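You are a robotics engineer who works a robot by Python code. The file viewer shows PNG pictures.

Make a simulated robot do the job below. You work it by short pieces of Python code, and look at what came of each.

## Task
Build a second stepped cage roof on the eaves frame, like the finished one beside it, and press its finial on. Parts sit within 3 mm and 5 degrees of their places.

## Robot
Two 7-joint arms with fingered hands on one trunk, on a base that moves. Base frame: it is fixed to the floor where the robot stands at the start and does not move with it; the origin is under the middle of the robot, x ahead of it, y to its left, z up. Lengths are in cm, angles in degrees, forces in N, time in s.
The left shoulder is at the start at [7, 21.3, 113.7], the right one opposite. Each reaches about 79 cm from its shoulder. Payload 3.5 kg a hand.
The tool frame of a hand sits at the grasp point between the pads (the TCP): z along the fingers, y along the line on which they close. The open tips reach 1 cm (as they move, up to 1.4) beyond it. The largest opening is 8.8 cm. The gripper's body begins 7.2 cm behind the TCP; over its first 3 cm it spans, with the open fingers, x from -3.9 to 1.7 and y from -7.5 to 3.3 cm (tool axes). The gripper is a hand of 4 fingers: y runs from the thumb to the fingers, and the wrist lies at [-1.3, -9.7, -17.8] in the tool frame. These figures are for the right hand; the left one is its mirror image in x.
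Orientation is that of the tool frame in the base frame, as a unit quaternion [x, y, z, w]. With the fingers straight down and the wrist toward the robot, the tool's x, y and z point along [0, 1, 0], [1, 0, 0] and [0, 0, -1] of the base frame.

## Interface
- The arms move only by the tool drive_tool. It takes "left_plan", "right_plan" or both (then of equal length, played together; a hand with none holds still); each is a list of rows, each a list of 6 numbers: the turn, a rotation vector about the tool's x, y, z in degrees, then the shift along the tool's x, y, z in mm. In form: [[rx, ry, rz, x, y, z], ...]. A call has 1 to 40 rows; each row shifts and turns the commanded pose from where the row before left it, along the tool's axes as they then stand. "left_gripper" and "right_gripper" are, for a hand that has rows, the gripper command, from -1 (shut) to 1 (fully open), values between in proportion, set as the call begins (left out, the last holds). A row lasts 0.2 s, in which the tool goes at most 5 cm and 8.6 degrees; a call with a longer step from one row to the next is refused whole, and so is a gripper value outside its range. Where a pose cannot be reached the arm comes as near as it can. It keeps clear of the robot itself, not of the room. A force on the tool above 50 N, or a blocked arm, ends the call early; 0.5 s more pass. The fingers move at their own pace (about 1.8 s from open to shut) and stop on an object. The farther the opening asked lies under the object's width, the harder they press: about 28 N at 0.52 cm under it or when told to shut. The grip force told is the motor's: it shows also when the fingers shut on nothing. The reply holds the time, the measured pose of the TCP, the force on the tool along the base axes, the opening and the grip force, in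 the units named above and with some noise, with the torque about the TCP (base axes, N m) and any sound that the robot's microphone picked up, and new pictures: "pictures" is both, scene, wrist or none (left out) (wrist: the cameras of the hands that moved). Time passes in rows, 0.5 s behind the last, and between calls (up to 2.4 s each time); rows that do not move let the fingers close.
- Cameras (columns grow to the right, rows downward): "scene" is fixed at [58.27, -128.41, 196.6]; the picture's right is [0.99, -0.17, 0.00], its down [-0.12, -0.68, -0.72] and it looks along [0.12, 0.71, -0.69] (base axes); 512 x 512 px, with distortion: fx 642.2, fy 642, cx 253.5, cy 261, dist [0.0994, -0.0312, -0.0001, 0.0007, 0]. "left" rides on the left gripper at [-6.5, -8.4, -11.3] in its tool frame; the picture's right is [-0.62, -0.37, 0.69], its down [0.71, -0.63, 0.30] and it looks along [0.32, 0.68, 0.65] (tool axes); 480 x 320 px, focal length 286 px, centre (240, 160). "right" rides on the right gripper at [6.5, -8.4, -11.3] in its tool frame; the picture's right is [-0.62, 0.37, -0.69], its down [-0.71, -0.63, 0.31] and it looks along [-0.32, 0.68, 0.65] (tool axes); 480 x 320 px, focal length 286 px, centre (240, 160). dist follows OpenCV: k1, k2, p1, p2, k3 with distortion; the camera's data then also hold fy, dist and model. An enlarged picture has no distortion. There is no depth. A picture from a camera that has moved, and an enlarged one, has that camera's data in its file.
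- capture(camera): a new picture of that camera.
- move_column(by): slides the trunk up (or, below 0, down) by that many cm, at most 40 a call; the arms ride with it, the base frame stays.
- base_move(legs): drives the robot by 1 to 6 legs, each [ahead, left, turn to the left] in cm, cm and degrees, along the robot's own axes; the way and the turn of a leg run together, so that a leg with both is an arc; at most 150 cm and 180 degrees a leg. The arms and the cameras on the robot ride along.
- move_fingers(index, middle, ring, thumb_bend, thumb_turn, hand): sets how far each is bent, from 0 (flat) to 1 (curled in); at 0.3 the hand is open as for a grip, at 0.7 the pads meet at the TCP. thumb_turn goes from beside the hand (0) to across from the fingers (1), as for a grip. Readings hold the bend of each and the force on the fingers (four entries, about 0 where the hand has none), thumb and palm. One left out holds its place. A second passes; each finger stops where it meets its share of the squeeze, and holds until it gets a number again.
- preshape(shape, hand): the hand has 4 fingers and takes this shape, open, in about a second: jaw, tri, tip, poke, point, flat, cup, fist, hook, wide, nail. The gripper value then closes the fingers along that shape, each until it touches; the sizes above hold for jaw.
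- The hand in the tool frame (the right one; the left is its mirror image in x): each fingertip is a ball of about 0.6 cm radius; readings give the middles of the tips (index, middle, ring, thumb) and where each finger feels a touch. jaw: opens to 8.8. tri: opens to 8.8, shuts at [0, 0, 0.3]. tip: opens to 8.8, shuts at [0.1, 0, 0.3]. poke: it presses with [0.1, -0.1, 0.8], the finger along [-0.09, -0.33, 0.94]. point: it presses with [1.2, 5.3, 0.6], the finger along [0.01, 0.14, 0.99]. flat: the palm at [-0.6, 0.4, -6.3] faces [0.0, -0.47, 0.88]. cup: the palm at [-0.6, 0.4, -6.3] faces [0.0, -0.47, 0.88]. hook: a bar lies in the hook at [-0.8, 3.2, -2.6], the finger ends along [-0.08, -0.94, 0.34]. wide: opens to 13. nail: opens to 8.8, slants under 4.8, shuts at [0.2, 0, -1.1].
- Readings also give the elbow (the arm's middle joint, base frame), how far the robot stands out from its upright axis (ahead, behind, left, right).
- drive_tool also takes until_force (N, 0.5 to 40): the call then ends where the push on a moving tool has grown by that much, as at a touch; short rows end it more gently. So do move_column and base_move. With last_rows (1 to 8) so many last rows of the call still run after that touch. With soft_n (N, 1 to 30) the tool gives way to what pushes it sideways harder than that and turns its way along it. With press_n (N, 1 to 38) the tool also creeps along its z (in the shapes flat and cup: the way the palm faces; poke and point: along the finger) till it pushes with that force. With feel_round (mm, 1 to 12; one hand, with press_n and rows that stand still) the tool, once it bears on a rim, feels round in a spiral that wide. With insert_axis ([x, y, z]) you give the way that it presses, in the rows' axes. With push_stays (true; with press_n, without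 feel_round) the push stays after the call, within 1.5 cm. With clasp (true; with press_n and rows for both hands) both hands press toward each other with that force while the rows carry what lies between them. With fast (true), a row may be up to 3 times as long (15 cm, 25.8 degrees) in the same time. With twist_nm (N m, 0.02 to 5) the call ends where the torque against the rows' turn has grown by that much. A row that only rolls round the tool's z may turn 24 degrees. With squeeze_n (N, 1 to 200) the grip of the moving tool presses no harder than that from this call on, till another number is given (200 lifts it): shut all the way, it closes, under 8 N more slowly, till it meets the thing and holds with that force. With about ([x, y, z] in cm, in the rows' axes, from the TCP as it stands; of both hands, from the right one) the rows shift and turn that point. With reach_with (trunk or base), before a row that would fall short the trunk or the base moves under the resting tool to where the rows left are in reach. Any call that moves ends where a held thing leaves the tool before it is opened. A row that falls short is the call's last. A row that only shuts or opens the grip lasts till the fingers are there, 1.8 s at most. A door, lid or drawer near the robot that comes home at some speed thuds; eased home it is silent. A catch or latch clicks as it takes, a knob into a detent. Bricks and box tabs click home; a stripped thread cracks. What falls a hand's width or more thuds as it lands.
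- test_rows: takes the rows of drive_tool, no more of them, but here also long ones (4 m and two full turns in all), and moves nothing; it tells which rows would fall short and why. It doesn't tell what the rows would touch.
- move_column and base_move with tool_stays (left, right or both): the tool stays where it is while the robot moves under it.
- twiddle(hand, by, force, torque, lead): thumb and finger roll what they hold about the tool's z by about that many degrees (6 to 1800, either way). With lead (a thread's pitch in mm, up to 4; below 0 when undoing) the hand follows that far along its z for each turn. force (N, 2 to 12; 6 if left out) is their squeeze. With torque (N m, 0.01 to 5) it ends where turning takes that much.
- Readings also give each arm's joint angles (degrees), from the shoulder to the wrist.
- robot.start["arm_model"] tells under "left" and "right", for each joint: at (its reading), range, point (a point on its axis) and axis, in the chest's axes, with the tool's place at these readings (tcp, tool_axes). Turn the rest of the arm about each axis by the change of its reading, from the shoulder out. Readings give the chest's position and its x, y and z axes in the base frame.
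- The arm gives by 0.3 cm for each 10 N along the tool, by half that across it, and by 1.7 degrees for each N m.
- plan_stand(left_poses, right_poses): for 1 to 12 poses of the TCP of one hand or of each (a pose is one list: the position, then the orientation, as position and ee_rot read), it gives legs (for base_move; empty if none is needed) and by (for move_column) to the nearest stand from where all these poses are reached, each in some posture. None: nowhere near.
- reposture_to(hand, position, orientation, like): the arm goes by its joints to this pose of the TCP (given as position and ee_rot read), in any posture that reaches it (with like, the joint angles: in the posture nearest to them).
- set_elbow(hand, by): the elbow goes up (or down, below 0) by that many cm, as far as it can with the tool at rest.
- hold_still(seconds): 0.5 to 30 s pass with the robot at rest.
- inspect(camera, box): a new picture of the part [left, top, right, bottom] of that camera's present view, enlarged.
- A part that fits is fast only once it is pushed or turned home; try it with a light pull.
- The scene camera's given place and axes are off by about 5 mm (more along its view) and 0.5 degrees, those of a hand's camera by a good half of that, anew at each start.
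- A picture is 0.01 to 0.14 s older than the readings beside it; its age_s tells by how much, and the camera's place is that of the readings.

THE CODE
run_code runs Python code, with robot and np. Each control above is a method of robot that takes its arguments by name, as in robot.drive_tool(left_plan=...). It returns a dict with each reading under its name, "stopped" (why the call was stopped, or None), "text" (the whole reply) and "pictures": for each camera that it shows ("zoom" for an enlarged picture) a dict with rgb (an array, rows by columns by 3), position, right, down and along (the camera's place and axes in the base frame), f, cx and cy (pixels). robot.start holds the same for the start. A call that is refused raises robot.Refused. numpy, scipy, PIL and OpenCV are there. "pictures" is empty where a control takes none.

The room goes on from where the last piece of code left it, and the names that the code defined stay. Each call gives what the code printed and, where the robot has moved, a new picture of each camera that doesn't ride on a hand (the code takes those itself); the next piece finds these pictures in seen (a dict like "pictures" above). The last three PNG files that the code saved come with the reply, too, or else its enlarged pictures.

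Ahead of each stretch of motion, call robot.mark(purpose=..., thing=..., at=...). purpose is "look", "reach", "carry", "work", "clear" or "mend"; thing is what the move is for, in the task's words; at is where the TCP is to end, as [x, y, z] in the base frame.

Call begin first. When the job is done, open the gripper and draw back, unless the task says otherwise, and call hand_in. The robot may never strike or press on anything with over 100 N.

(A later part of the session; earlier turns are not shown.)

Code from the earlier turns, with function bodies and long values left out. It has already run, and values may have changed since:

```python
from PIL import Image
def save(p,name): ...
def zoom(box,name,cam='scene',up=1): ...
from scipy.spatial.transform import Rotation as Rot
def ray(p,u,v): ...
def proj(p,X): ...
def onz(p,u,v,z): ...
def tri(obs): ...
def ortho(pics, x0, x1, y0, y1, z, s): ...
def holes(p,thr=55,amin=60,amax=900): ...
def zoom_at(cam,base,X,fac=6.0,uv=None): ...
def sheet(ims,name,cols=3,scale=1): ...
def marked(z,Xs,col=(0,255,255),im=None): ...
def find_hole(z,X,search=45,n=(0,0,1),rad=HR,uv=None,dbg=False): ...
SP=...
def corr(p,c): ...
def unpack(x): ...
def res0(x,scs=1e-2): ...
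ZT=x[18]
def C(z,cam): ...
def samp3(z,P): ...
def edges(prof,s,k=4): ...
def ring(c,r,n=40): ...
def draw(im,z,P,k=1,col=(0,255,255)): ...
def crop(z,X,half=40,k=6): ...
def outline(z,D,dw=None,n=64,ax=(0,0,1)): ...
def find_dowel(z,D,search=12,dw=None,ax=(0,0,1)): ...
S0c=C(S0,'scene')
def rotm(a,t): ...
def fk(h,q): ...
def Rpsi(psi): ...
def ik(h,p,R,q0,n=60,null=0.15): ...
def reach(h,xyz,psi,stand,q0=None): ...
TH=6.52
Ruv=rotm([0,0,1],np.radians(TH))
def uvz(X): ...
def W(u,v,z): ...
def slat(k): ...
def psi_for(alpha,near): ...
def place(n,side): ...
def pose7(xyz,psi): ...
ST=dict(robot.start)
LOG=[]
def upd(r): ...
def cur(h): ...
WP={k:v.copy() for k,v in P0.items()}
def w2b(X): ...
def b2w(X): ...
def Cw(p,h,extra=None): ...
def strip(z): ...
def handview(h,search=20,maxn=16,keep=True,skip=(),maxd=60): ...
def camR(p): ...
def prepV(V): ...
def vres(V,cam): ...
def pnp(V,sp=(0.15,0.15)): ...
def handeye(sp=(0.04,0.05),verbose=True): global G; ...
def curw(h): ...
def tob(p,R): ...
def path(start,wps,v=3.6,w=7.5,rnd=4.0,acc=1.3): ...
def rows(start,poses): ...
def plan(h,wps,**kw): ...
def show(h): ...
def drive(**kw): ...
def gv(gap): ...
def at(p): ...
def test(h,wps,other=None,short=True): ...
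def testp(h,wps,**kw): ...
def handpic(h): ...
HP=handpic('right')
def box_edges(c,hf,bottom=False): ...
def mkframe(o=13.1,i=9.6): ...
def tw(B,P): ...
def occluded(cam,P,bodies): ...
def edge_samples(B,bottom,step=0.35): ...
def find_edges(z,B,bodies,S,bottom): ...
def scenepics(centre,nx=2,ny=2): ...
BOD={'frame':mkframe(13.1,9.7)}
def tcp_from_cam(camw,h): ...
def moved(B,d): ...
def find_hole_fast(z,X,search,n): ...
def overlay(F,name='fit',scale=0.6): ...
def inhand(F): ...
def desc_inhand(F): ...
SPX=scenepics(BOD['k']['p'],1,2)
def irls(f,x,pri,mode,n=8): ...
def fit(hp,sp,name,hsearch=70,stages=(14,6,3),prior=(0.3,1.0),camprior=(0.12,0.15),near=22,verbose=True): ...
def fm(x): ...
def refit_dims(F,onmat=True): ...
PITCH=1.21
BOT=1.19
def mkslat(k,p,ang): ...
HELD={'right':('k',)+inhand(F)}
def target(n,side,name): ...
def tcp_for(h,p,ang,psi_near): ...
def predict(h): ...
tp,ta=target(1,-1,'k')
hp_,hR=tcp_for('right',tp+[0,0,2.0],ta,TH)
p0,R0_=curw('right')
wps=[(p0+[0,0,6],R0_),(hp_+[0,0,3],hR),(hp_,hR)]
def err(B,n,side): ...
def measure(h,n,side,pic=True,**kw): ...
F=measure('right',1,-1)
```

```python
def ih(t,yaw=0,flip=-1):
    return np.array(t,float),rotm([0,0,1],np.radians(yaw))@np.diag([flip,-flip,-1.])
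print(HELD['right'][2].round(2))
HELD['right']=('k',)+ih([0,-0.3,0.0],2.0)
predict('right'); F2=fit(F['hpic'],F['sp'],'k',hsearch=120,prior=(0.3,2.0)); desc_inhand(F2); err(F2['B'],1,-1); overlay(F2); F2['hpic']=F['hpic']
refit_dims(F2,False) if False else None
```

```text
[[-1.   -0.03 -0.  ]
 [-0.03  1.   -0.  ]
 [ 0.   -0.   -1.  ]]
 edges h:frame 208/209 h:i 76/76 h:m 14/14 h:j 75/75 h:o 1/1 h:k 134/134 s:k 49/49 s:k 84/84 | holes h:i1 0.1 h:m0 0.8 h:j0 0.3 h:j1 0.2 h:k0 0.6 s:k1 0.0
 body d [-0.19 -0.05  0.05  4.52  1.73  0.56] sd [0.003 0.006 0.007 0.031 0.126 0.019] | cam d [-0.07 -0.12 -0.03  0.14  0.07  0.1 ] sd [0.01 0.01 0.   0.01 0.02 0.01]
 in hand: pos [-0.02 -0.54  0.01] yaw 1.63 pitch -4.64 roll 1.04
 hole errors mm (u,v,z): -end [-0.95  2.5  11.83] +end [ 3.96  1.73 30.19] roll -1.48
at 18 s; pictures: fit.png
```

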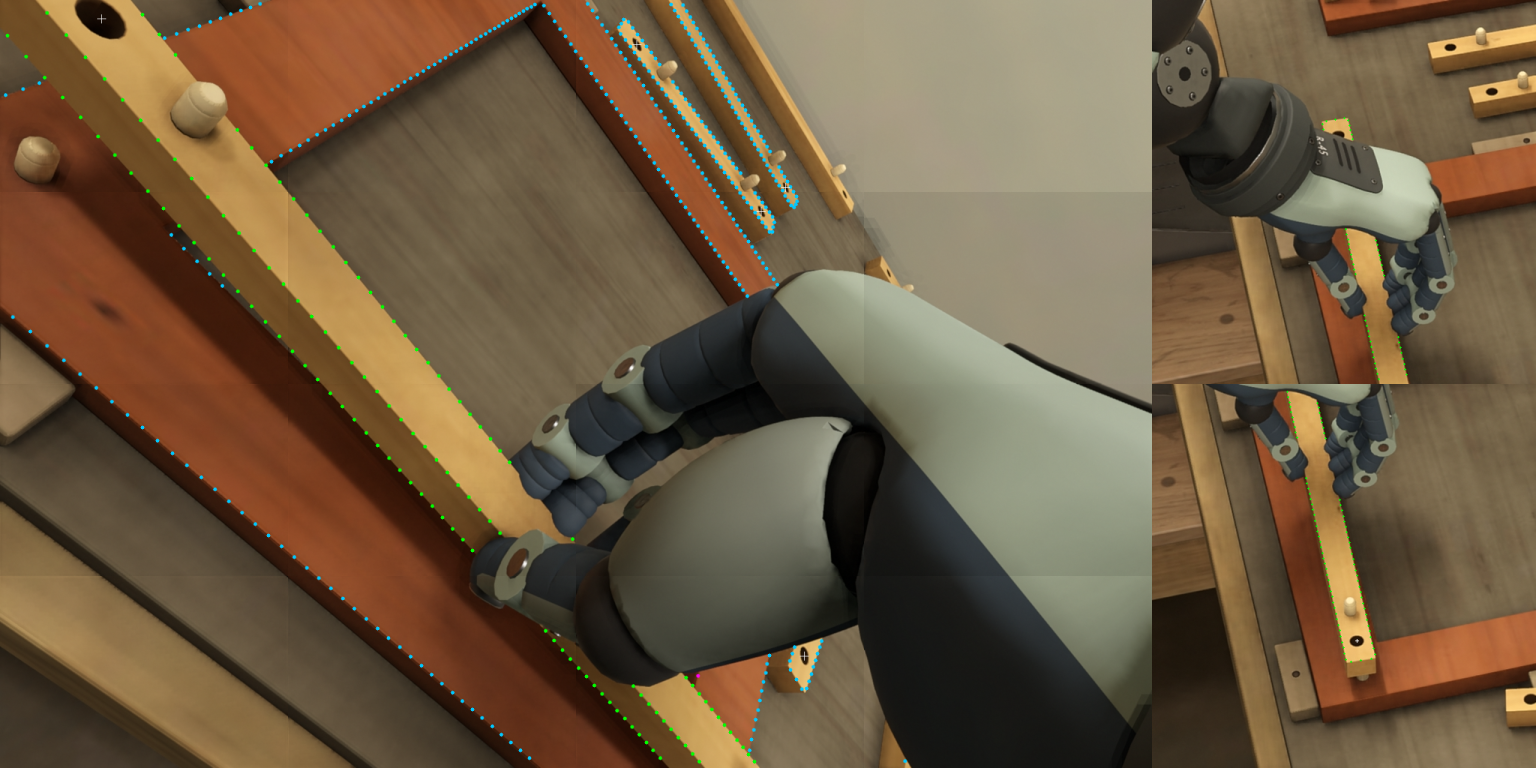

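```python
F=F2; BOD['k']=F['B']; HELD['right']=('k',)+inhand(F)
def goto_rel(h,F,n,side,dz,nrows=3,still=1,off=(0,0),**kw):
    tp,ta=target(n,side,HELD[h][0]); R=F['tcp'][1]; psi=np.degrees(np.arctan2(R[1,1],R[0,1]))
    p2,R2=tcp_for(h,tp+[0,0,dz]+Ruv@[*off,0],ta,psi)
    from scipy.spatial.transform import Slerp
    sl=Slerp([0,1],Rot.from_matrix([R,R2])); ts=np.sin(np.arange(1,nrows+1)/nrows*np.pi/2)
    ps=[(F['tcp'][0]+t*(p2-F['tcp'][0]),sl(t).as_matrix()) for t in ts]
    return rows(F['tcp'],ps)+[[0.]*6]*still
pl=goto_rel('right',F,1,-1,1.2); print(np.array(pl).round(2))
r=drive(right_plan=pl); show('right')
F=measure('right',1,-1)
```

```text
[[-0.7  -2.27 -0.56 -0.51 -0.88  4.43]
 [-0.51 -1.66 -0.41 -0.24 -0.69  3.25]
 [-0.19 -0.61 -0.15 -0.05 -0.26  1.19]
 [ 0.    0.    0.    0.    0.    0.  ]]
right t 19.5 uvz [-10.24  -0.17  92.67] psi 8.17 tilt [ 2.1  -4.39] F [0.6, -0.4, -0.6] T [0.01, 0.02, -0.02] gap 0.48 grip 27.9 ff [16.6, 9.4, 3.6, 0.1, 28.9, 0.0] 
   q [147.5, -9.7, 74.1, 130.7, 65.6, -4.3, 44.3] stop: None
 edges h:frame 184/184 h:i 76/76 h:m 14/14 h:j 75/75 h:o 14/14 h:k 129/129 s:k 49/49 s:k 88/88 | holes h:i1 0.3 h:m0 0.8 h:j0 0.5 h:j1 0.2 h:k0 0.3 s:k1 0.2
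 body d [-0.03  0.16  0.12 -1.43 -0.61 -2.71] sd [0.003 0.005 0.007 0.031 0.129 0.02 ] | cam d [ 0.05 -0.07 -0.06  0.08  0.08  0.09] sd [0.01 0.01 0.01 0.01 0.02 0.01]
 in hand: pos [-0.08 -0.56 -0.01] yaw 4.32 pitch -3.19 roll 0.53
 hole errors mm (u,v,z): -end [-5.21 -0.53 14.71] +end [ 5.78 -0.86  8.84] roll 0.90
at 20 s; pictures: scene, fit.png
```

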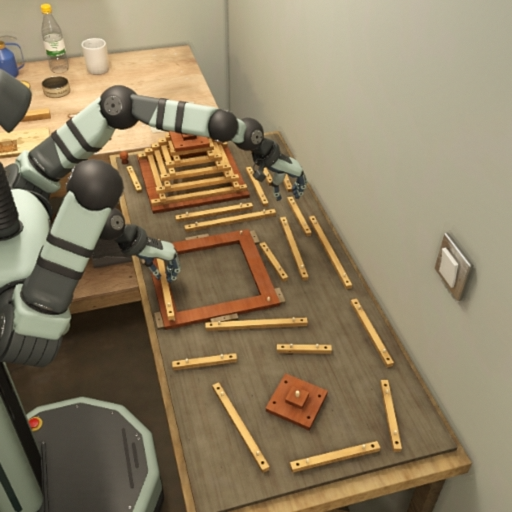

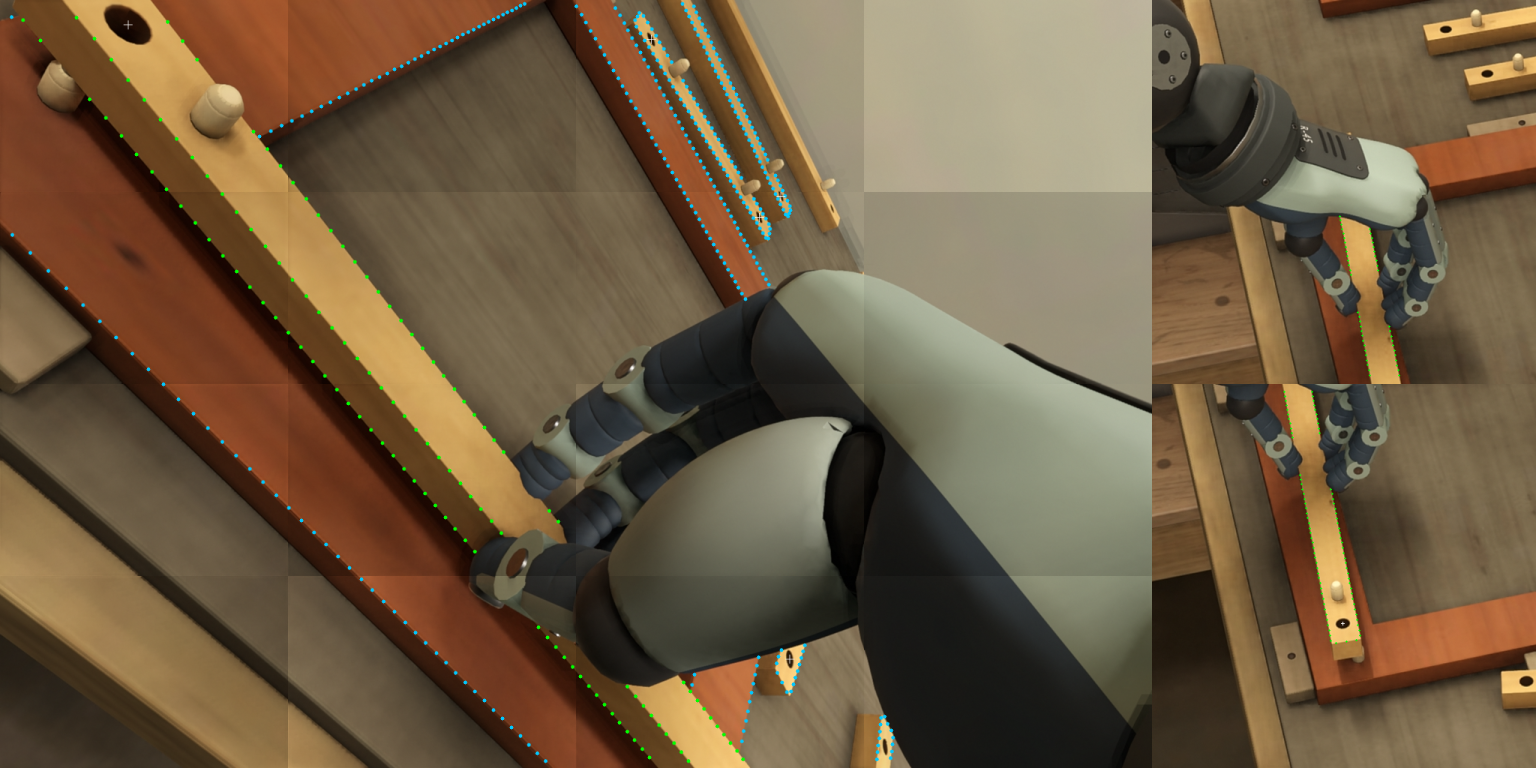

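```python
for l in LOG[-4:]: print(l['clock'],l['right_fingertips'],l.get('right_touch'),l['right_bend'],l['right_finger forces'],l['right_wrist_force'])
z=Cw(zoom_at('scene',S0c,curw('right')[0]+[0,0,2]),'scene'); z=crop(z,curw('right')[0]+[0,0,2],120,4); Image.fromarray(z['rgb']).save('z1.png')
z=robot.inspect(camera='right',box=[180,130,300,270])['pictures']['zoom']; Image.fromarray(z['rgb']).resize((z['rgb'].shape[1]*2,z['rgb'].shape[0]*2),Image.LANCZOS).save('z2.png')
```

```text
10.9 [[0.56, 2.26, 0.28], [-0.89, 2.23, 0.26], [-2.28, 2.34, 0.04], [-0.03, -2.25, 0.2]] [[0.82, 2.3, 1.03], None, None, None] [0.56, 0.55, 0.55, 0.54, 1.0] [1.8, 0.1, 0.0, 0.0, 0.1, 0.0] [0.6, -1.2, 1.6]
12.3 [[0.5, 0.8, 0.41], [-0.88, 0.87, 0.4], [-2.3, 0.78, 0.18], [0.04, -1.59, 0.26]] [[0.51, 0.31, 0.32], [-0.86, 0.31, 0.5], [-2.28, 0.23, 0.05], [-0.08, -1.14, 0.24]] [0.67, 0.68, 0.68, 0.63, 1.0] [1.0, 0.6, 0.5, 0.0, 2.4, 0.1] [-0.5, 0.1, 0.5]
18.3 [[0.51, 0.76, 0.25], [-0.67, 0.71, 0.24], [-2.24, 0.7, 0.01], [-0.12, -1.33, 0.18]] [[0.52, 0.41, 0.28], [-0.69, 0.41, 0.23], [-2.31, 0.46, 0.18], [-0.08, -1.0, 0.25]] [0.69, 0.69, 0.69, 0.63, 1.0] [15.1, 9.1, 4.0, 0.0, 28.1, 0.1] [0.3, 0.4, -0.1]
19.5 [[0.51, 0.76, 0.25], [-1.22, 0.7, 0.33], [-2.37, 0.59, 0.01], [-0.12, -1.33, 0.18]] [[0.45, 0.52, 0.28], [-1.2, 0.3, 0.31], [-2.17, 0.32, 0.02], [-0.13, -0.94, 0.21]] [0.69, 0.7, 0.7, 0.63, 1.0] [16.6, 9.4, 3.6, 0.1, 28.9, 0.0] [0.6, -0.4, -0.6]
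at 20 s; pictures: z1.png, z2.png
```

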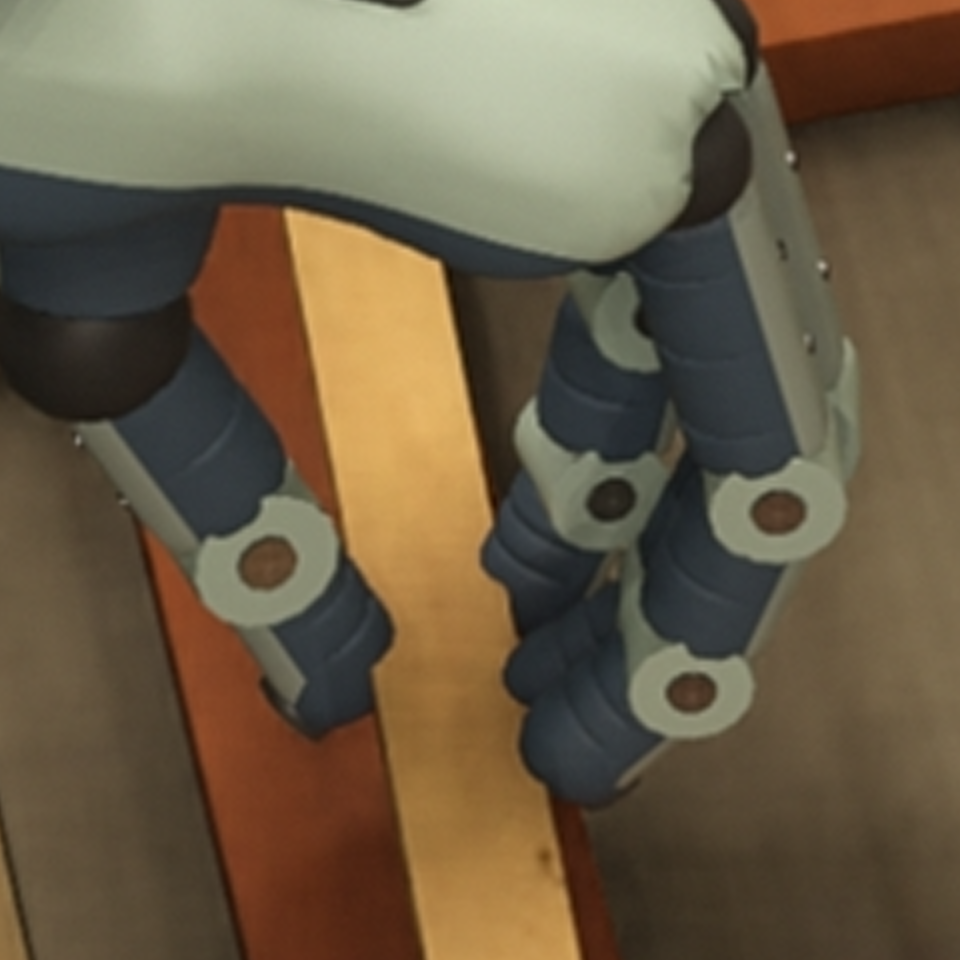

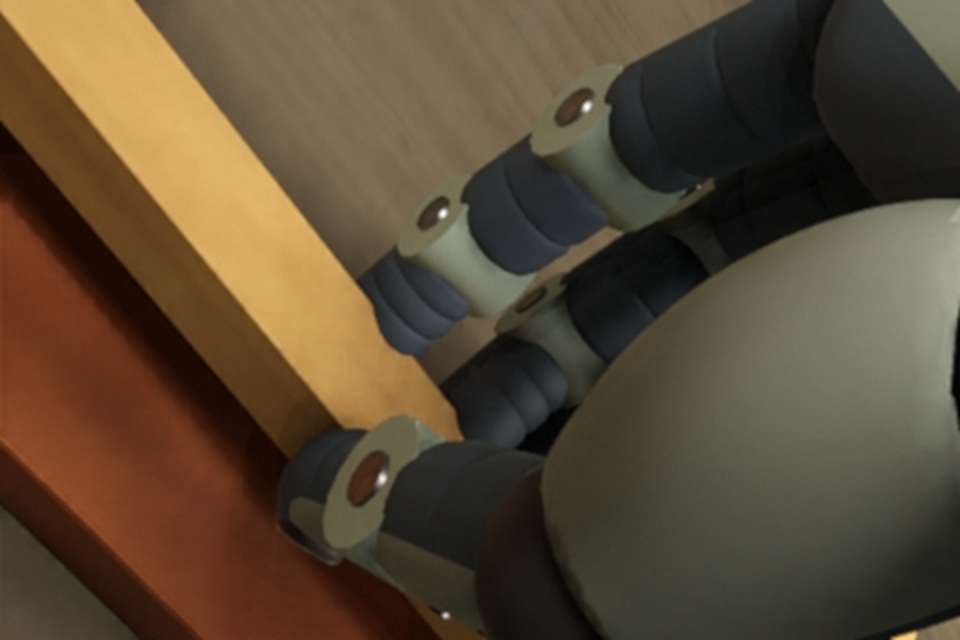

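```python
pl=goto_rel('right',F,1,-1,1.35,still=2); print(np.array(pl).round(2))
r=drive(right_plan=pl,squeeze_n=12); show('right'); print(ST['right_fingertips'],ST.get('right_touch'))
F=measure('right',1,-1,hsearch=100,prior=(0.3,2.0))
```

```text
[[ 0.3   0.77 -1.35  0.26 -0.05 -0.86]
 [ 0.22  0.56 -0.99  0.2  -0.04 -0.63]
 [ 0.08  0.21 -0.36  0.07 -0.01 -0.23]
 [ 0.    0.    0.    0.    0.    0.  ]
 [ 0.    0.    0.    0.    0.    0.  ]]
right t 21.0 uvz [-10.32   0.1   92.92] psi 10.72 tilt [ 1.11 -3.15] F [-0.2, 0.0, -0.2] T [0.03, 0.02, 0.02] gap 0.76 grip 12.5 ff [7.0, 3.0, 2.1, 0.0, 11.9, 0.0] 
   q [146.9, -7.1, 74.0, 131.8, 64.0, -2.6, 41.8] stop: None
[[0.51, 0.76, 0.25], [-0.9, 0.71, 0.33], [-2.27, 0.71, 0.1], [-0.02, -1.42, 0.23]] [[0.48, 0.37, 0.35], [-0.98, 0.32, 0.33], [-2.3, 0.26, 0.23], [-0.16, -1.11, 0.2]]
 edges h:frame 194/196 h:i 83/83 h:m 17/18 h:j 75/75 h:o 2/3 h:k 132/133 s:k 50/50 s:k 90/90 | holes h:i1 0.3 h:m0 0.7 h:j0 0.2 h:j1 0.3 h:k0 0.4 s:k1 0.1
 body d [ 0.    0.04 -0.    2.06 -0.11  2.86] sd [0.003 0.006 0.007 0.036 0.124 0.021] | cam d [ 0.01 -0.15  0.    0.09  0.15  0.1 ] sd [0.01 0.01 0.01 0.01 0.02 0.01]
 in hand: pos [-0.12 -0.62  0.02] yaw 1.33 pitch -5.16 roll -0.01
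 hole errors mm (u,v,z): -end [4.94 0.85 9.4 ] +end [-6.26  0.44 17.42] roll 0.37
at 21 s; pictures: scene, fit.png
```

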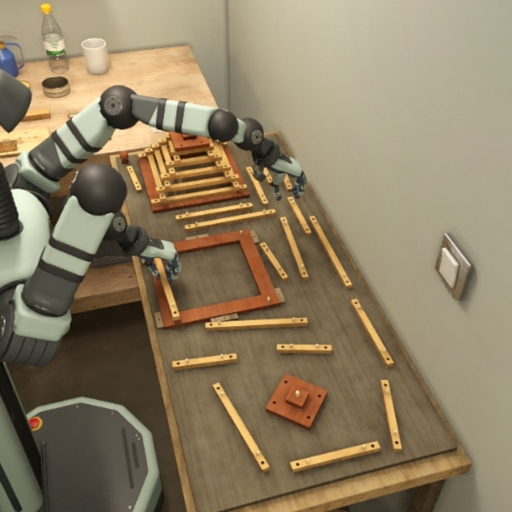

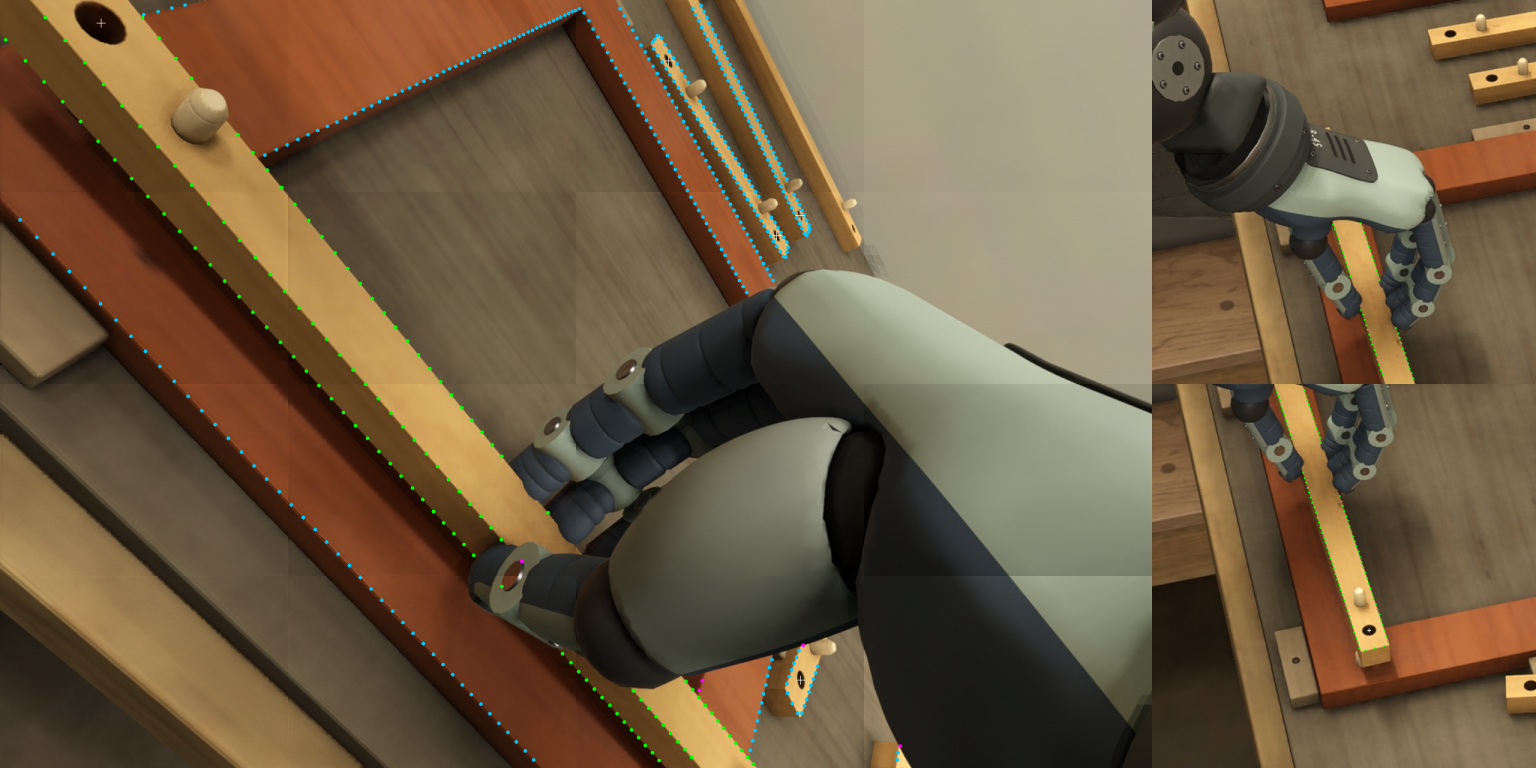

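```python
pl=goto_rel('right',F,1,-1,1.2,still=1); print(np.array(pl).round(2))
r=drive(right_plan=pl); show('right'); print(ST['right_fingertips'],ST.get('right_touch'))
F=measure('right',1,-1,hsearch=100,prior=(0.3,2.0))
```

```text
[[ 0.31 -0.98  1.35 -0.25  0.37  0.76]
 [ 0.22 -0.72  0.99 -0.16  0.28  0.56]
 [ 0.08 -0.26  0.36 -0.06  0.1   0.21]
 [ 0.    0.    0.    0.    0.    0.  ]]
right t 22.1 uvz [-10.23   0.01  92.71] psi 8.36 tilt [ 0.85 -4.81] F [0.5, -0.3, 0.0] T [-0.02, 0.01, 0.04] gap 0.77 grip 12.3 ff [7.1, 2.6, 1.7, 0.0, 11.5, 0.1] 
   q [147.1, -9.2, 73.8, 129.7, 65.0, -5.4, 42.5] stop: None
[[0.51, 0.76, 0.25], [-0.9, 0.71, 0.33], [-2.27, 0.71, 0.1], [-0.02, -1.42, 0.23]] [[0.53, 0.46, 0.26], [-0.85, 0.31, 0.29], [-2.26, 0.26, 0.2], [-0.13, -1.05, 0.19]]
 edges h:frame 177/177 h:i 73/73 h:m 14/14 h:j 75/75 h:o 11/13 h:k 130/131 s:k 52/52 s:k 90/90 | holes h:i1 0.2 h:m0 0.7 h:j0 0.2 h:j1 0.1 h:o1 0.4 h:k0 0.4 s:k1 0.0
 body d [ 0.05  0.13  0.03 -0.47 -0.09 -1.45] sd [0.003 0.005 0.007 0.033 0.125 0.019] | cam d [-0.04 -0.13 -0.    0.14  0.01  0.01] sd [0.01 0.01 0.01 0.01 0.02 0.01]
 in hand: pos [-0.08 -0.62  0.02] yaw 2.64 pitch -4.82 roll -0.21
 hole errors mm (u,v,z): -end [-1.77 -0.01 11.8 ] +end [ 2.05 -0.04 11.02] roll 0.18
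at 22 s; pictures: scene, fit.png
```

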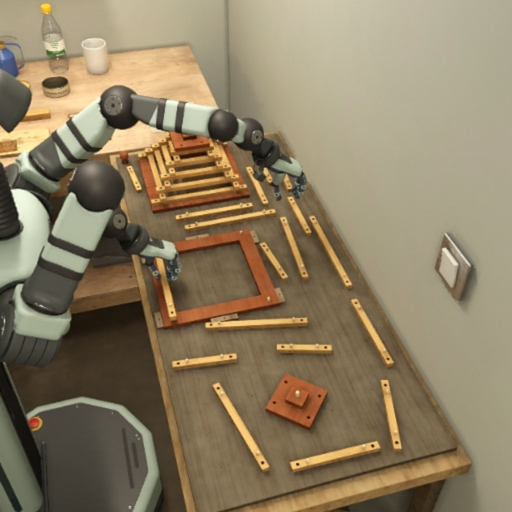

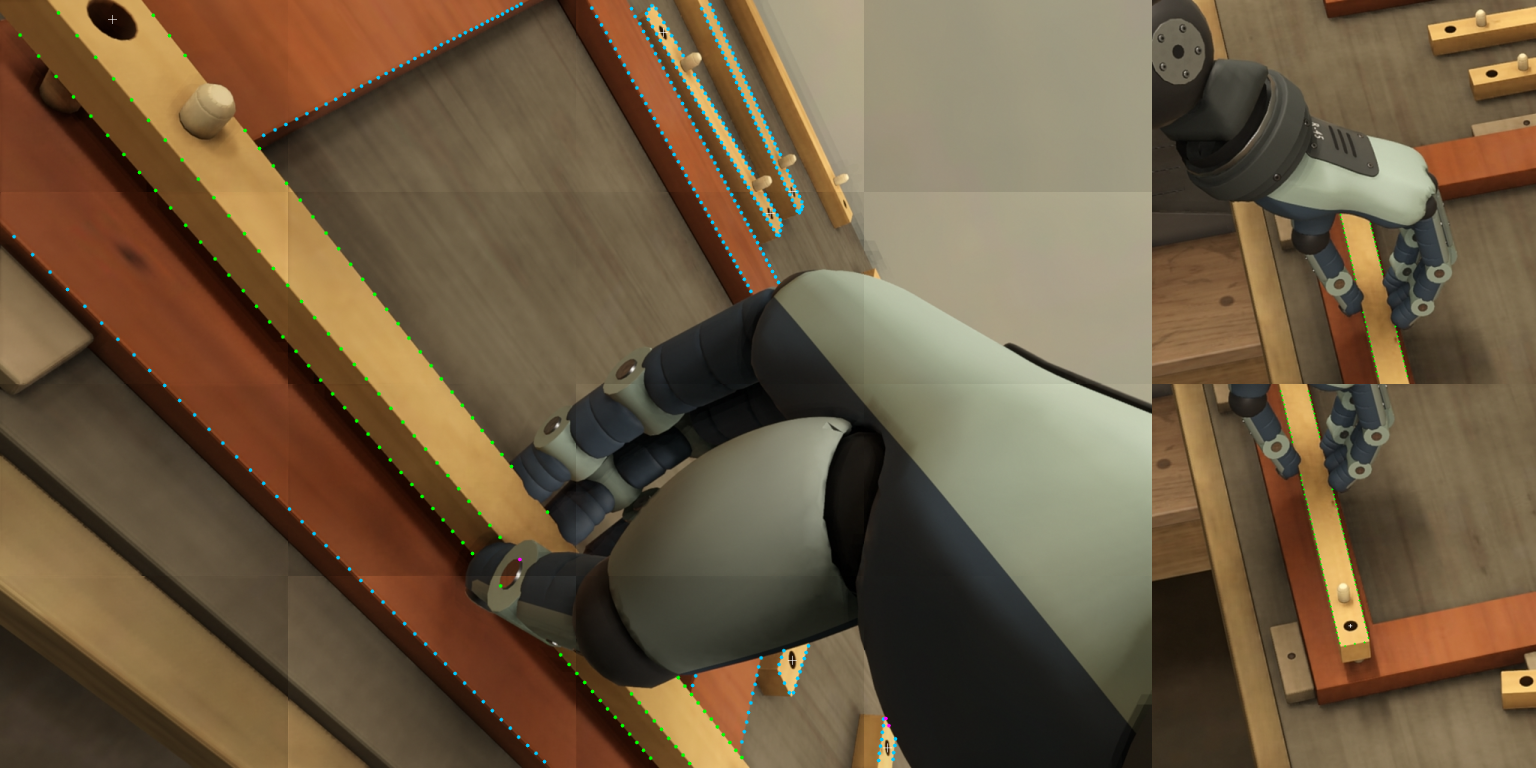

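```python
pl=goto_rel('right',F,1,-1,1.1,nrows=2,still=1); print(np.array(pl).round(2))
r=drive(right_plan=pl); show('right'); print(ST['right_fingertips'],ST.get('right_touch'))
F=measure('right',1,-1,hsearch=100,prior=(0.3,2.0))
```

```text
[[ 0.06  0.14 -0.67  0.09 -0.08  0.29]
 [ 0.03  0.06 -0.28  0.04 -0.03  0.12]
 [ 0.    0.    0.    0.    0.    0.  ]]
right t 22.7 uvz [-10.27   0.12  92.56] psi 8.68 tilt [ 0.71 -4.98] F [-0.2, 0.1, 0.9] T [-0.01, 0.0, 0.04] gap 0.77 grip 11.5 ff [7.3, 2.4, 1.5, 0.0, 11.2, 0.1] 
   q [147.0, -9.1, 73.7, 129.9, 64.8, -5.1, 42.1] stop: None
[[0.51, 0.76, 0.25], [-0.9, 0.71, 0.33], [-2.3, 0.64, 0.1], [0.14, -1.38, 0.27]] [[0.57, 0.48, 0.31], [-0.86, 0.23, 0.3], [-2.26, 0.2, 0.13], [0.03, -1.12, 0.2]]
 edges h:frame 180/180 h:i 74/74 h:m 14/14 h:j 75/75 h:o 9/12 h:k 130/131 s:k 52/52 s:k 89/89 | holes h:i1 0.5 h:m0 0.7 h:j0 0.2 h:j1 0.3 h:k0 0.5 s:k1 0.8
 body d [ 0.05  0.03  0.12 -0.12 -0.02 -0.12] sd [0.003 0.006 0.007 0.038 0.126 0.021] | cam d [ 0.12 -0.16 -0.04  0.09  0.09 -0.04] sd [0.01 0.01 0.01 0.01 0.02 0.01]
 in hand: pos [-0.08 -0.63  0.01] yaw 2.84 pitch -4.69 roll -0.23
 hole errors mm (u,v,z): -end [-1.53  0.27 11.43] +end [ 0.93  0.26 10.09] roll 0.17
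at 23 s; pictures: scene, fit.png
```

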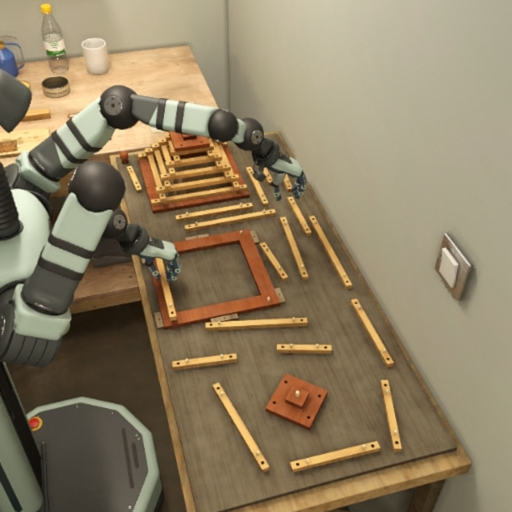

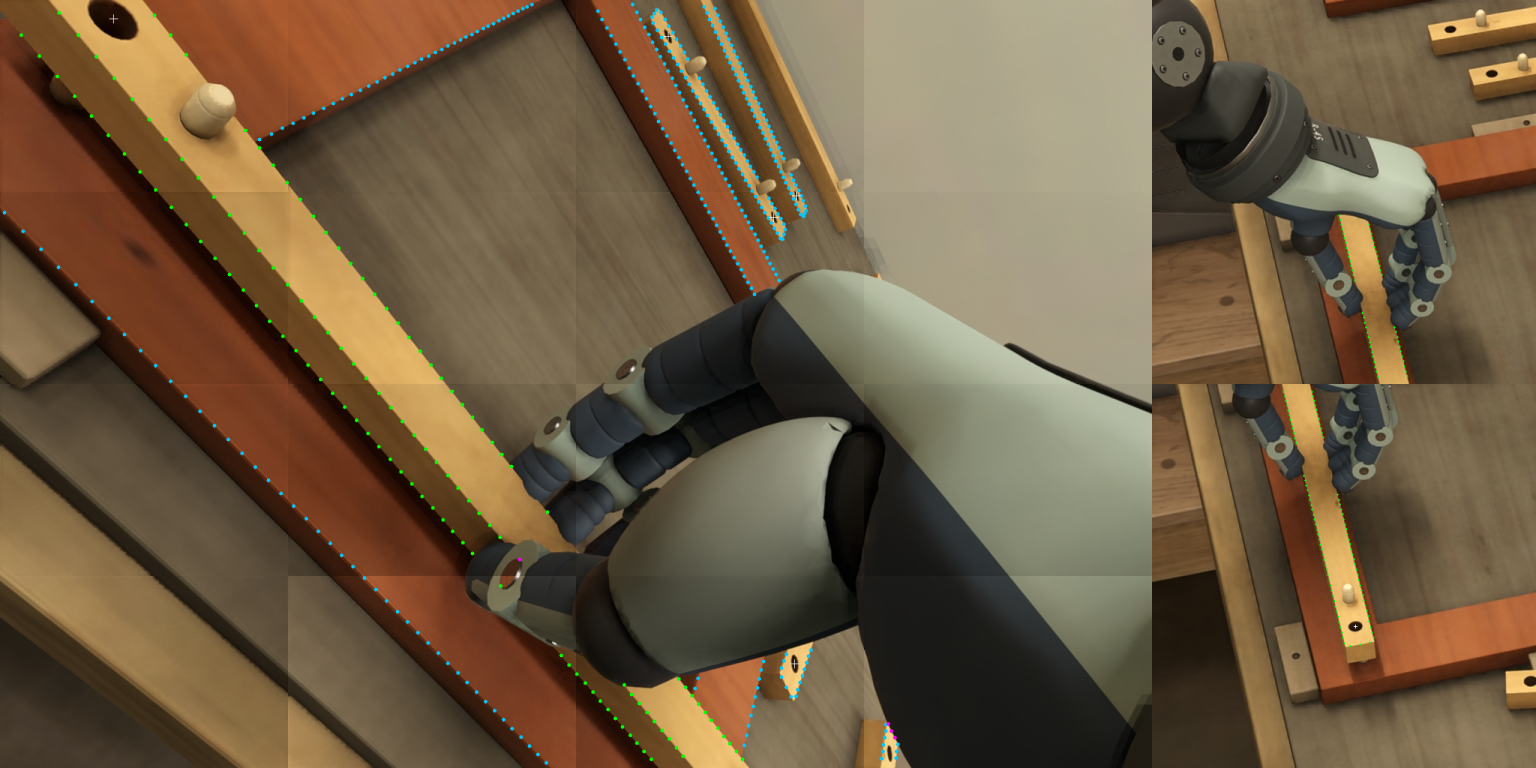

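```python
pl=goto_rel('right',F,1,-1,1.08,nrows=1,still=1); pl[0][2]*=1.2
Rn=F['tcp'][1]; dn=list(Rn.T@[0,0,-1.0])
pl+=[[0,0,0]+[2*x for x in dn]]*7
print(np.array(pl).round(2))
r=drive(right_plan=pl,until_force=6); show('right'); print(ST['right_fingertips'],ST.get('right_touch'))
F=measure('right',1,-1,hsearch=100,prior=(0.3,2.0))
```

```text
[[ 0.11  0.33 -0.74 -0.28  0.31 -0.01]
 [ 0.    0.    0.    0.    0.    0.  ]
 [ 0.    0.    0.    0.18  0.    1.99]
 [ 0.    0.    0.    0.18  0.    1.99]
 [ 0.    0.    0.    0.18  0.    1.99]
 [ 0.    0.    0.    0.18  0.    1.99]
 [ 0.    0.    0.    0.18  0.    1.99]
 [ 0.    0.    0.    0.18  0.    1.99]
 [ 0.    0.    0.    0.18  0.    1.99]]
  >> ["stopped in row 6 (right hand): the force on the tool changed by as much as was asked; the commanded pose now lies on the row's line, as far along as the tool got"]
right t 24.4 uvz [-10.24   0.12  92.4 ] psi 9.56 tilt [ 0.3  -4.45] F [-0.2, -0.7, 1.0] T [0.03, -0.02, 0.03] gap 0.72 grip 11.7 ff [8.0, 2.4, 1.6, 0.0, 11.8, 0.1] 
   q [146.5, -8.3, 73.2, 130.4, 64.1, -3.9, 41.5] stop: stopped in row 6 (right hand): the force on the tool changed by as much as was asked; the commanded pose now lies on the row's line, as far along as the tool got
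[[0.51, 0.76, 0.25], [-1.03, 0.65, 0.38], [-2.3, 0.64, 0.1], [0.14, -1.38, 0.27]] [[0.48, 0.42, 0.32], [-0.87, 0.33, 0.23], [-2.31, 0.14, 0.14], [0.0, -1.01, 0.18]]
 edges h:frame 182/182 h:i 75/75 h:m 16/16 h:j 75/75 h:o 3/3 h:k 18/27 s:k 52/52 s:k 94/94 | holes h:i1 0.1 h:m0 0.5 h:j0 0.1 h:j1 0.1 s:k1 0.1 h:o1 0.1
 body d [ 0.11 -0.22 -0.18 -2.6   0.35 -3.09] sd [0.003 0.016 0.011 0.075 0.463 0.025] | cam d [-0.1  -0.11 -0.03  0.11  0.07 -0.03] sd [0.01 0.01 0.   0.01 0.02 0.01]
 in hand: pos [-0.27 -0.64  0.23] yaw 5.88 pitch -2.18 roll 0.58
 hole errors mm (u,v,z): -end [-5.89 -2.43 11.06] +end [ 5.85 -2.92  1.6 ] roll -0.81
at 24 s; pictures: scene, fit.png
```

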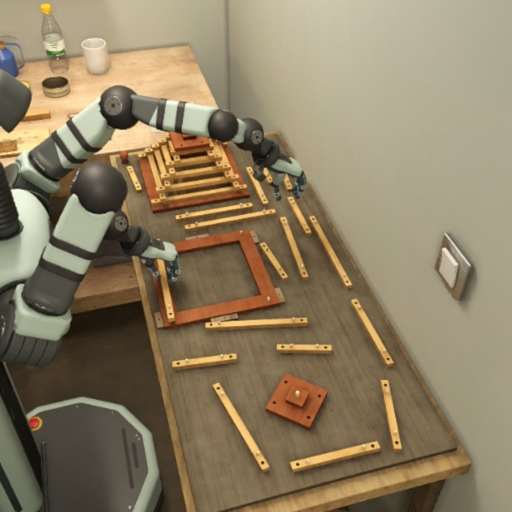

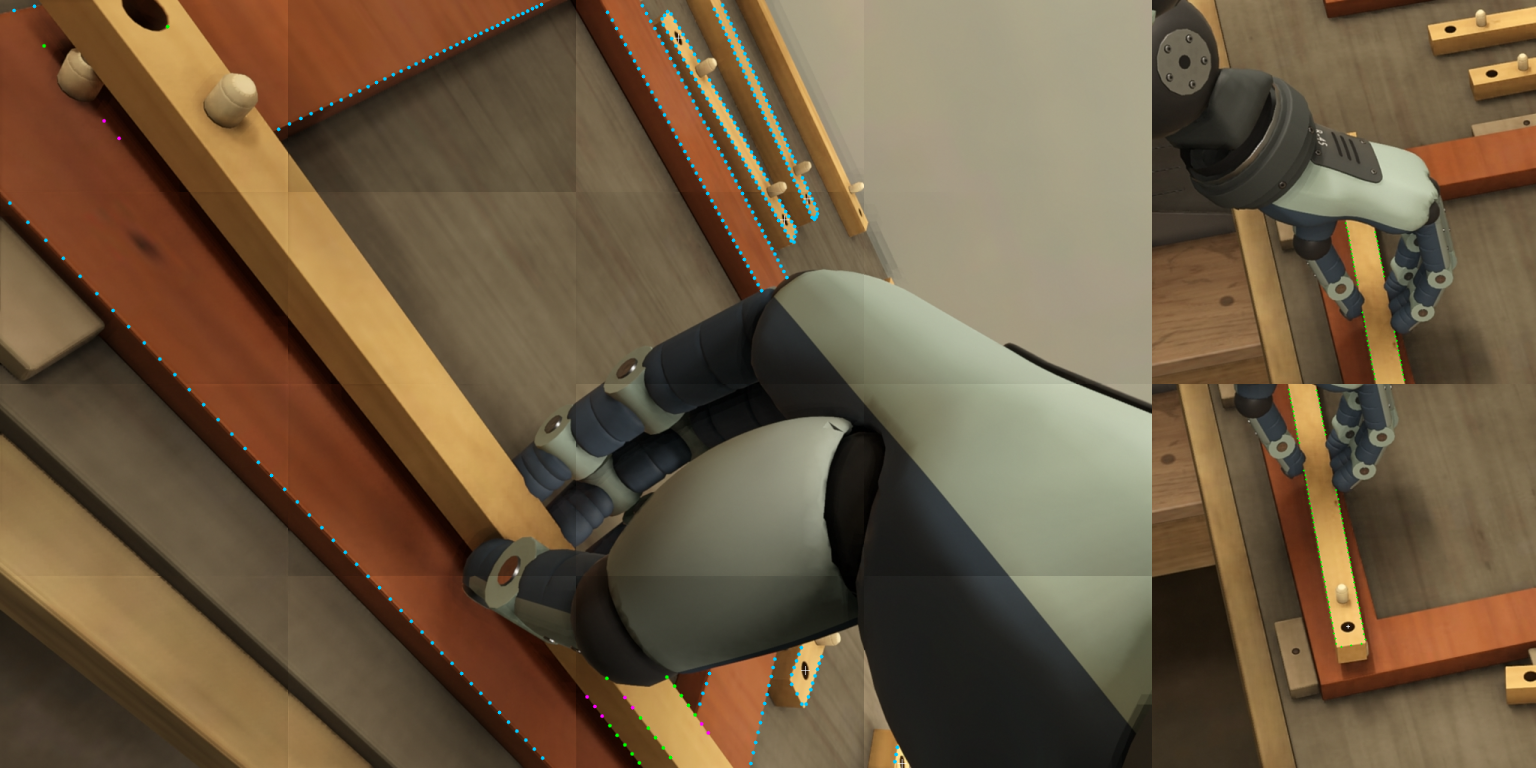

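```python
best=None
for pit in (-3,-4.5,-6):
    t,Rr=ih([-0.08,-0.63,0.0],5.5); Rr=rotm([0,1,0],np.radians(-pit))@Rr
    HELD['right']=('k',t,Rr); predict('right'); F2=fit(F['hpic'],F['sp'],'k',hsearch=60,prior=(0.3,2.0),stages=(30,14,6,3)); desc_inhand(F2); err(F2['B'],1,-1)
    sc=sum((abs(r)<1.5).sum() for r in F2['rs'])
    if best is None or sc>best[0]: best=(sc,F2)
F2=best[1]; F2['hpic']=F['hpic']; overlay(F2)
for l in LOG[-5:]: print(l['clock'],l['right_fingertips'],l['right_bend'],l['right_finger forces'])
```

```text
edges h:frame 182/182 h:i 75/75 h:m 16/16 h:j 75/75 h:o 3/3 h:k 125/127 s:k 51/51 s:k 91/91 | holes h:i1 0.1 h:m0 0.5 h:j0 0.0 h:j1 0.1 s:k1 0.0 h:o1 0.1
 body d [ 0.09  0.01  0.04  1.42  0.11 -0.35] sd [0.003 0.012 0.007 0.041 0.132 0.023] | cam d [-0.09 -0.11 -0.04  0.1   0.09 -0.03] sd [0.01 0.01 0.   0.01 0.02 0.01]
 in hand: pos [-0.06 -0.62 -0.02] yaw 5.80 pitch -4.44 roll -0.16
 hole errors mm (u,v,z): -end [-5.58  0.14  8.74] +end [ 5.87 -0.14  8.55] roll -0.32
 edges h:frame 182/182 h:i 75/75 h:m 16/16 h:j 75/75 h:o 3/3 h:k 125/127 s:k 51/51 s:k 91/91 | holes h:i1 0.1 h:m0 0.5 h:j0 0.0 h:j1 0.1 s:k1 0.0 h:o1 0.1
 body d [ 0.09  0.01  0.04 -0.06 -0.14 -0.34] sd [0.003 0.012 0.007 0.041 0.132 0.022] | cam d [-0.09 -0.11 -0.04  0.1   0.09 -0.03] sd [0.01 0.01 0.   0.01 0.02 0.01]
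 in hand: pos [-0.06 -0.62 -0.02] yaw 5.80 pitch -4.44 roll -0.16
 hole errors mm (u,v,z): -end [-5.58  0.14  8.74] +end [ 5.87 -0.14  8.55] roll -0.32
 edges h:frame 182/182 h:i 75/75 h:m 16/16 h:j 75/75 h:o 3/3 h:k 125/127 s:k 51/51 s:k 91/91 | holes h:i1 0.1 h:m0 0.5 h:j0 0.0 h:j1 0.1 s:k1 0.0 h:o1 0.2
 body d [ 0.09  0.01  0.04 -1.54 -0.38 -0.33] sd [0.003 0.012 0.007 0.041 0.132 0.022] | cam d [-0.09 -0.11 -0.04  0.1   0.09 -0.03] sd [0.01 0.01 0.   0.01 0.02 0.01]
 in hand: pos [-0.06 -0.62 -0.02] yaw 5.80 pitch -4.44 roll -0.16
 hole errors mm (u,v,z): -end [-5.58  0.14  8.74] +end [ 5.87 -0.14  8.55] roll -0.32
19.5 [[0.51, 0.76, 0.25], [-1.22, 0.7, 0.33], [-2.37, 0.59, 0.01], [-0.12, -1.33, 0.18]] [0.69, 0.7, 0.7, 0.63, 1.0] [16.6, 9.4, 3.6, 0.1, 28.9, 0.0]
21.0 [[0.51, 0.76, 0.25], [-0.9, 0.71, 0.33], [-2.27, 0.71, 0.1], [-0.02, -1.42, 0.23]] [0.69, 0.69, 0.69, 0.63, 1.0] [7.0, 3.0, 2.1, 0.0, 11.9, 0.0]
22.1 [[0.51, 0.76, 0.25], [-0.9, 0.71, 0.33], [-2.27, 0.71, 0.1], [-0.02, -1.42, 0.23]] [0.69, 0.69, 0.69, 0.63, 1.0] [7.1, 2.6, 1.7, 0.0, 11.5, 0.1]
22.7 [[0.51, 0.76, 0.25], [-0.9, 0.71, 0.33], [-2.3, 0.64, 0.1], [0.14, -1.38, 0.27]] [0.69, 0.69, 0.69, 0.63, 1.0] [7.3, 2.4, 1.5, 0.0, 11.2, 0.1]
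24.4 [[0.51, 0.76, 0.25], [-1.03, 0.65, 0.38], [-2.3, 0.64, 0.1], [0.14, -1.38, 0.27]] [0.69, 0.69, 0.7, 0.63, 1.0] [8.0, 2.4, 1.6, 0.0, 11.8, 0.1]
at 24 s; pictures: fit.png
```

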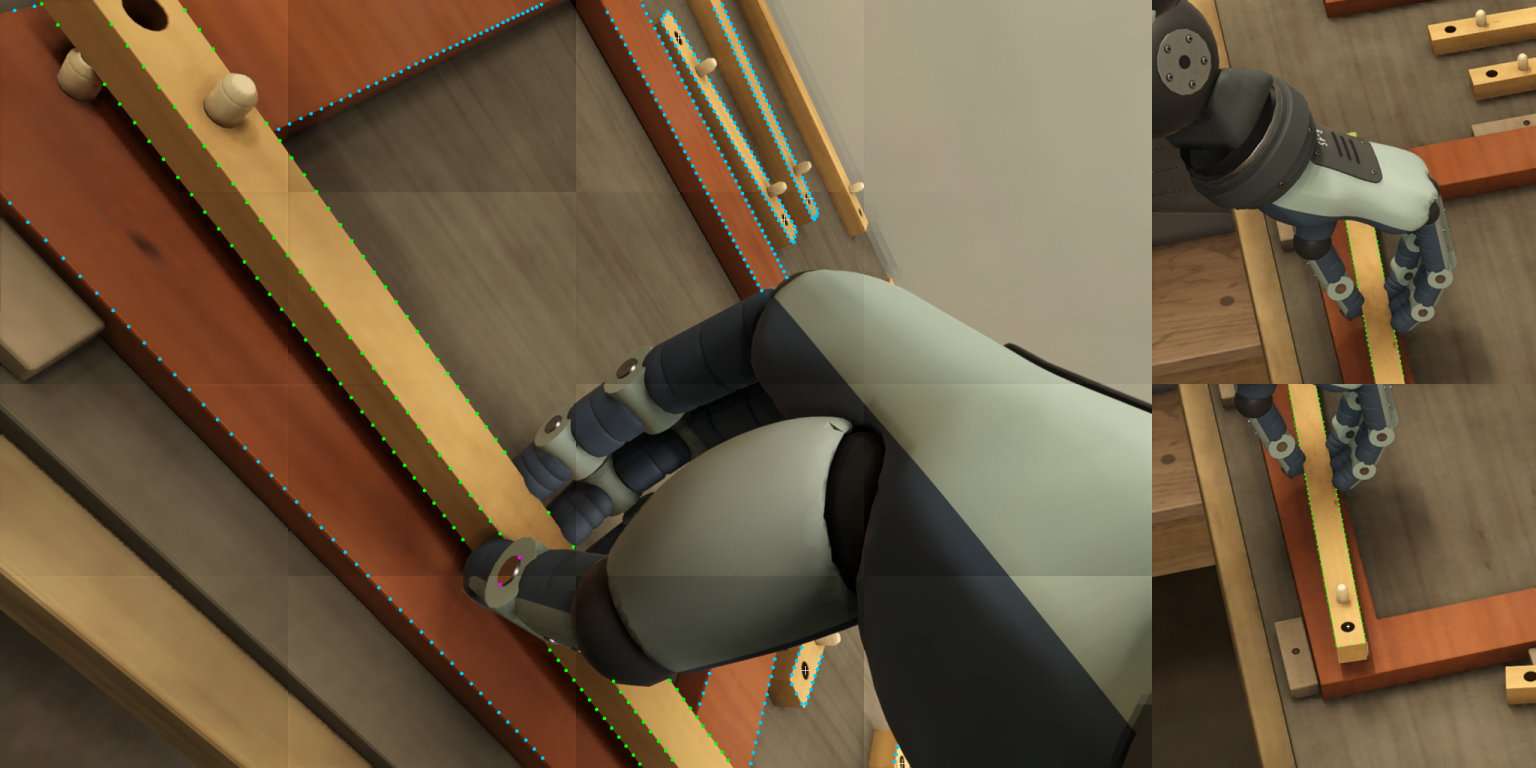

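```python
F=F2; BOD['k']=F['B']; HELD['right']=('k',)+inhand(F)
robot.mark(purpose='mend',thing='first slat of layer 1',at=at(curw('right')[0]+[0,0,0.4]))
pl=goto_rel('right',F,1,-1,1.3,nrows=3,still=3)
pl=[[0,0,0]+[-2*x for x in dn]]+pl; pl[1][5]+=2; print(np.array(pl).round(2))
r=drive(right_plan=pl); show('right'); print(ST['right_fingertips'],ST['right_bend'],ST.get('right_touch'))
F=measure('right',1,-1,hsearch=60,prior=(0.3,2.0),stages=(30,14,6,3),pic=False)
upd(robot.hold_still(seconds=1.0)); show('right'); print(ST['right_fingertips'],ST['right_bend'],ST.get('right_touch'))
F=measure('right',1,-1,hsearch=60,prior=(0.3,2.0),stages=(30,14,6,3))
```

```text
[[ 0.    0.    0.   -0.18 -0.   -1.99]
 [-0.27 -0.   -1.39 -0.02 -0.14 -0.2 ]
 [-0.2  -0.   -1.01 -0.01 -0.1  -1.61]
 [-0.07 -0.   -0.37 -0.   -0.03 -0.59]
 [ 0.    0.    0.    0.    0.    0.  ]
 [ 0.    0.    0.    0.    0.    0.  ]
 [ 0.    0.    0.    0.    0.    0.  ]]
right t 25.9 uvz [-10.25   0.08  92.73] psi 12.58 tilt [ 0.75 -4.56] F [-0.1, 0.2, 0.0] T [-0.04, 0.01, 0.01] gap 0.72 grip 12.2 ff [7.8, 2.3, 1.6, 0.0, 11.7, 0.1] 
   q [146.9, -7.0, 73.5, 131.3, 63.3, -2.9, 38.6] stop: None
[[0.51, 0.84, 0.35], [-1.03, 0.65, 0.38], [-2.3, 0.64, 0.1], [0.14, -1.38, 0.27]] [0.69, 0.69, 0.7, 0.63, 1.0] [[0.46, 0.42, 0.35], [-0.89, 0.23, 0.34], [-2.26, 0.11, 0.22], [0.02, -0.92, 0.32]]
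 edges h:frame 197/198 h:i 87/87 h:m 23/23 h:j 75/75 h:k 128/130 s:k 54/54 s:k 92/92 | holes h:i1 0.3 h:m0 0.7 h:j0 0.1 h:j1 0.2 s:k1 0.1 h:k0 0.4
 body d [ 0.05  0.08  0.09 -0.03  0.09  0.03] sd [0.003 0.006 0.007 0.032 0.129 0.019] | cam d [ 0.   -0.22 -0.2   0.05  0.11  0.06] sd [0.01 0.01 0.   0.01 0.02 0.01]
 in hand: pos [-0.05 -0.62  0.  ] yaw 5.72 pitch -4.44 roll -0.06
 hole errors mm (u,v,z): -end [ 0.61  0.25 12.92] +end [-0.54  0.25 12.11] roll -0.17
right t 26.9 uvz [-10.26   0.08  92.72] psi 12.58 tilt [ 0.75 -4.56] F [-0.5, 0.1, -0.4] T [0.01, -0.02, 0.0] gap 0.72 grip 11.5 ff [7.8, 2.4, 1.6, 0.0, 11.6, 0.1] 
   q [146.9, -7.0, 73.5, 131.3, 63.3, -2.9, 38.6] stop: None
[[0.51, 0.84, 0.35], [-1.03, 0.65, 0.38], [-2.3, 0.64, 0.1], [0.14, -1.38, 0.27]] [0.69, 0.69, 0.7, 0.63, 1.0] [[0.43, 0.37, 0.31], [-0.86, 0.31, 0.33], [-2.29, 0.13, 0.2], [-0.03, -0.96, 0.26]]
 edges h:frame 196/198 h:i 87/87 h:m 22/22 h:j 75/75 h:k 128/130 s:k 54/54 s:k 90/90 | holes h:i1 0.4 h:m0 0.8 h:j0 0.4 h:j1 0.3 s:k1 0.1 h:k0 0.4
 body d [ 0.06  0.07  0.11 -0.03 -0.01 -0.05] sd [0.003 0.006 0.007 0.033 0.129 0.02 ] | cam d [ 0.   -0.22 -0.2   0.05  0.11  0.06] sd [0.01 0.01 0.   0.01 0.02 0.01]
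 in hand: pos [-0.05 -0.62  0.  ] yaw 5.72 pitch -4.45 roll -0.06
 hole errors mm (u,v,z): -end [ 0.56  0.23 12.85] +end [-0.56  0.23 12.  ] roll -0.17
at 27 s; pictures: scene, fit.png
```

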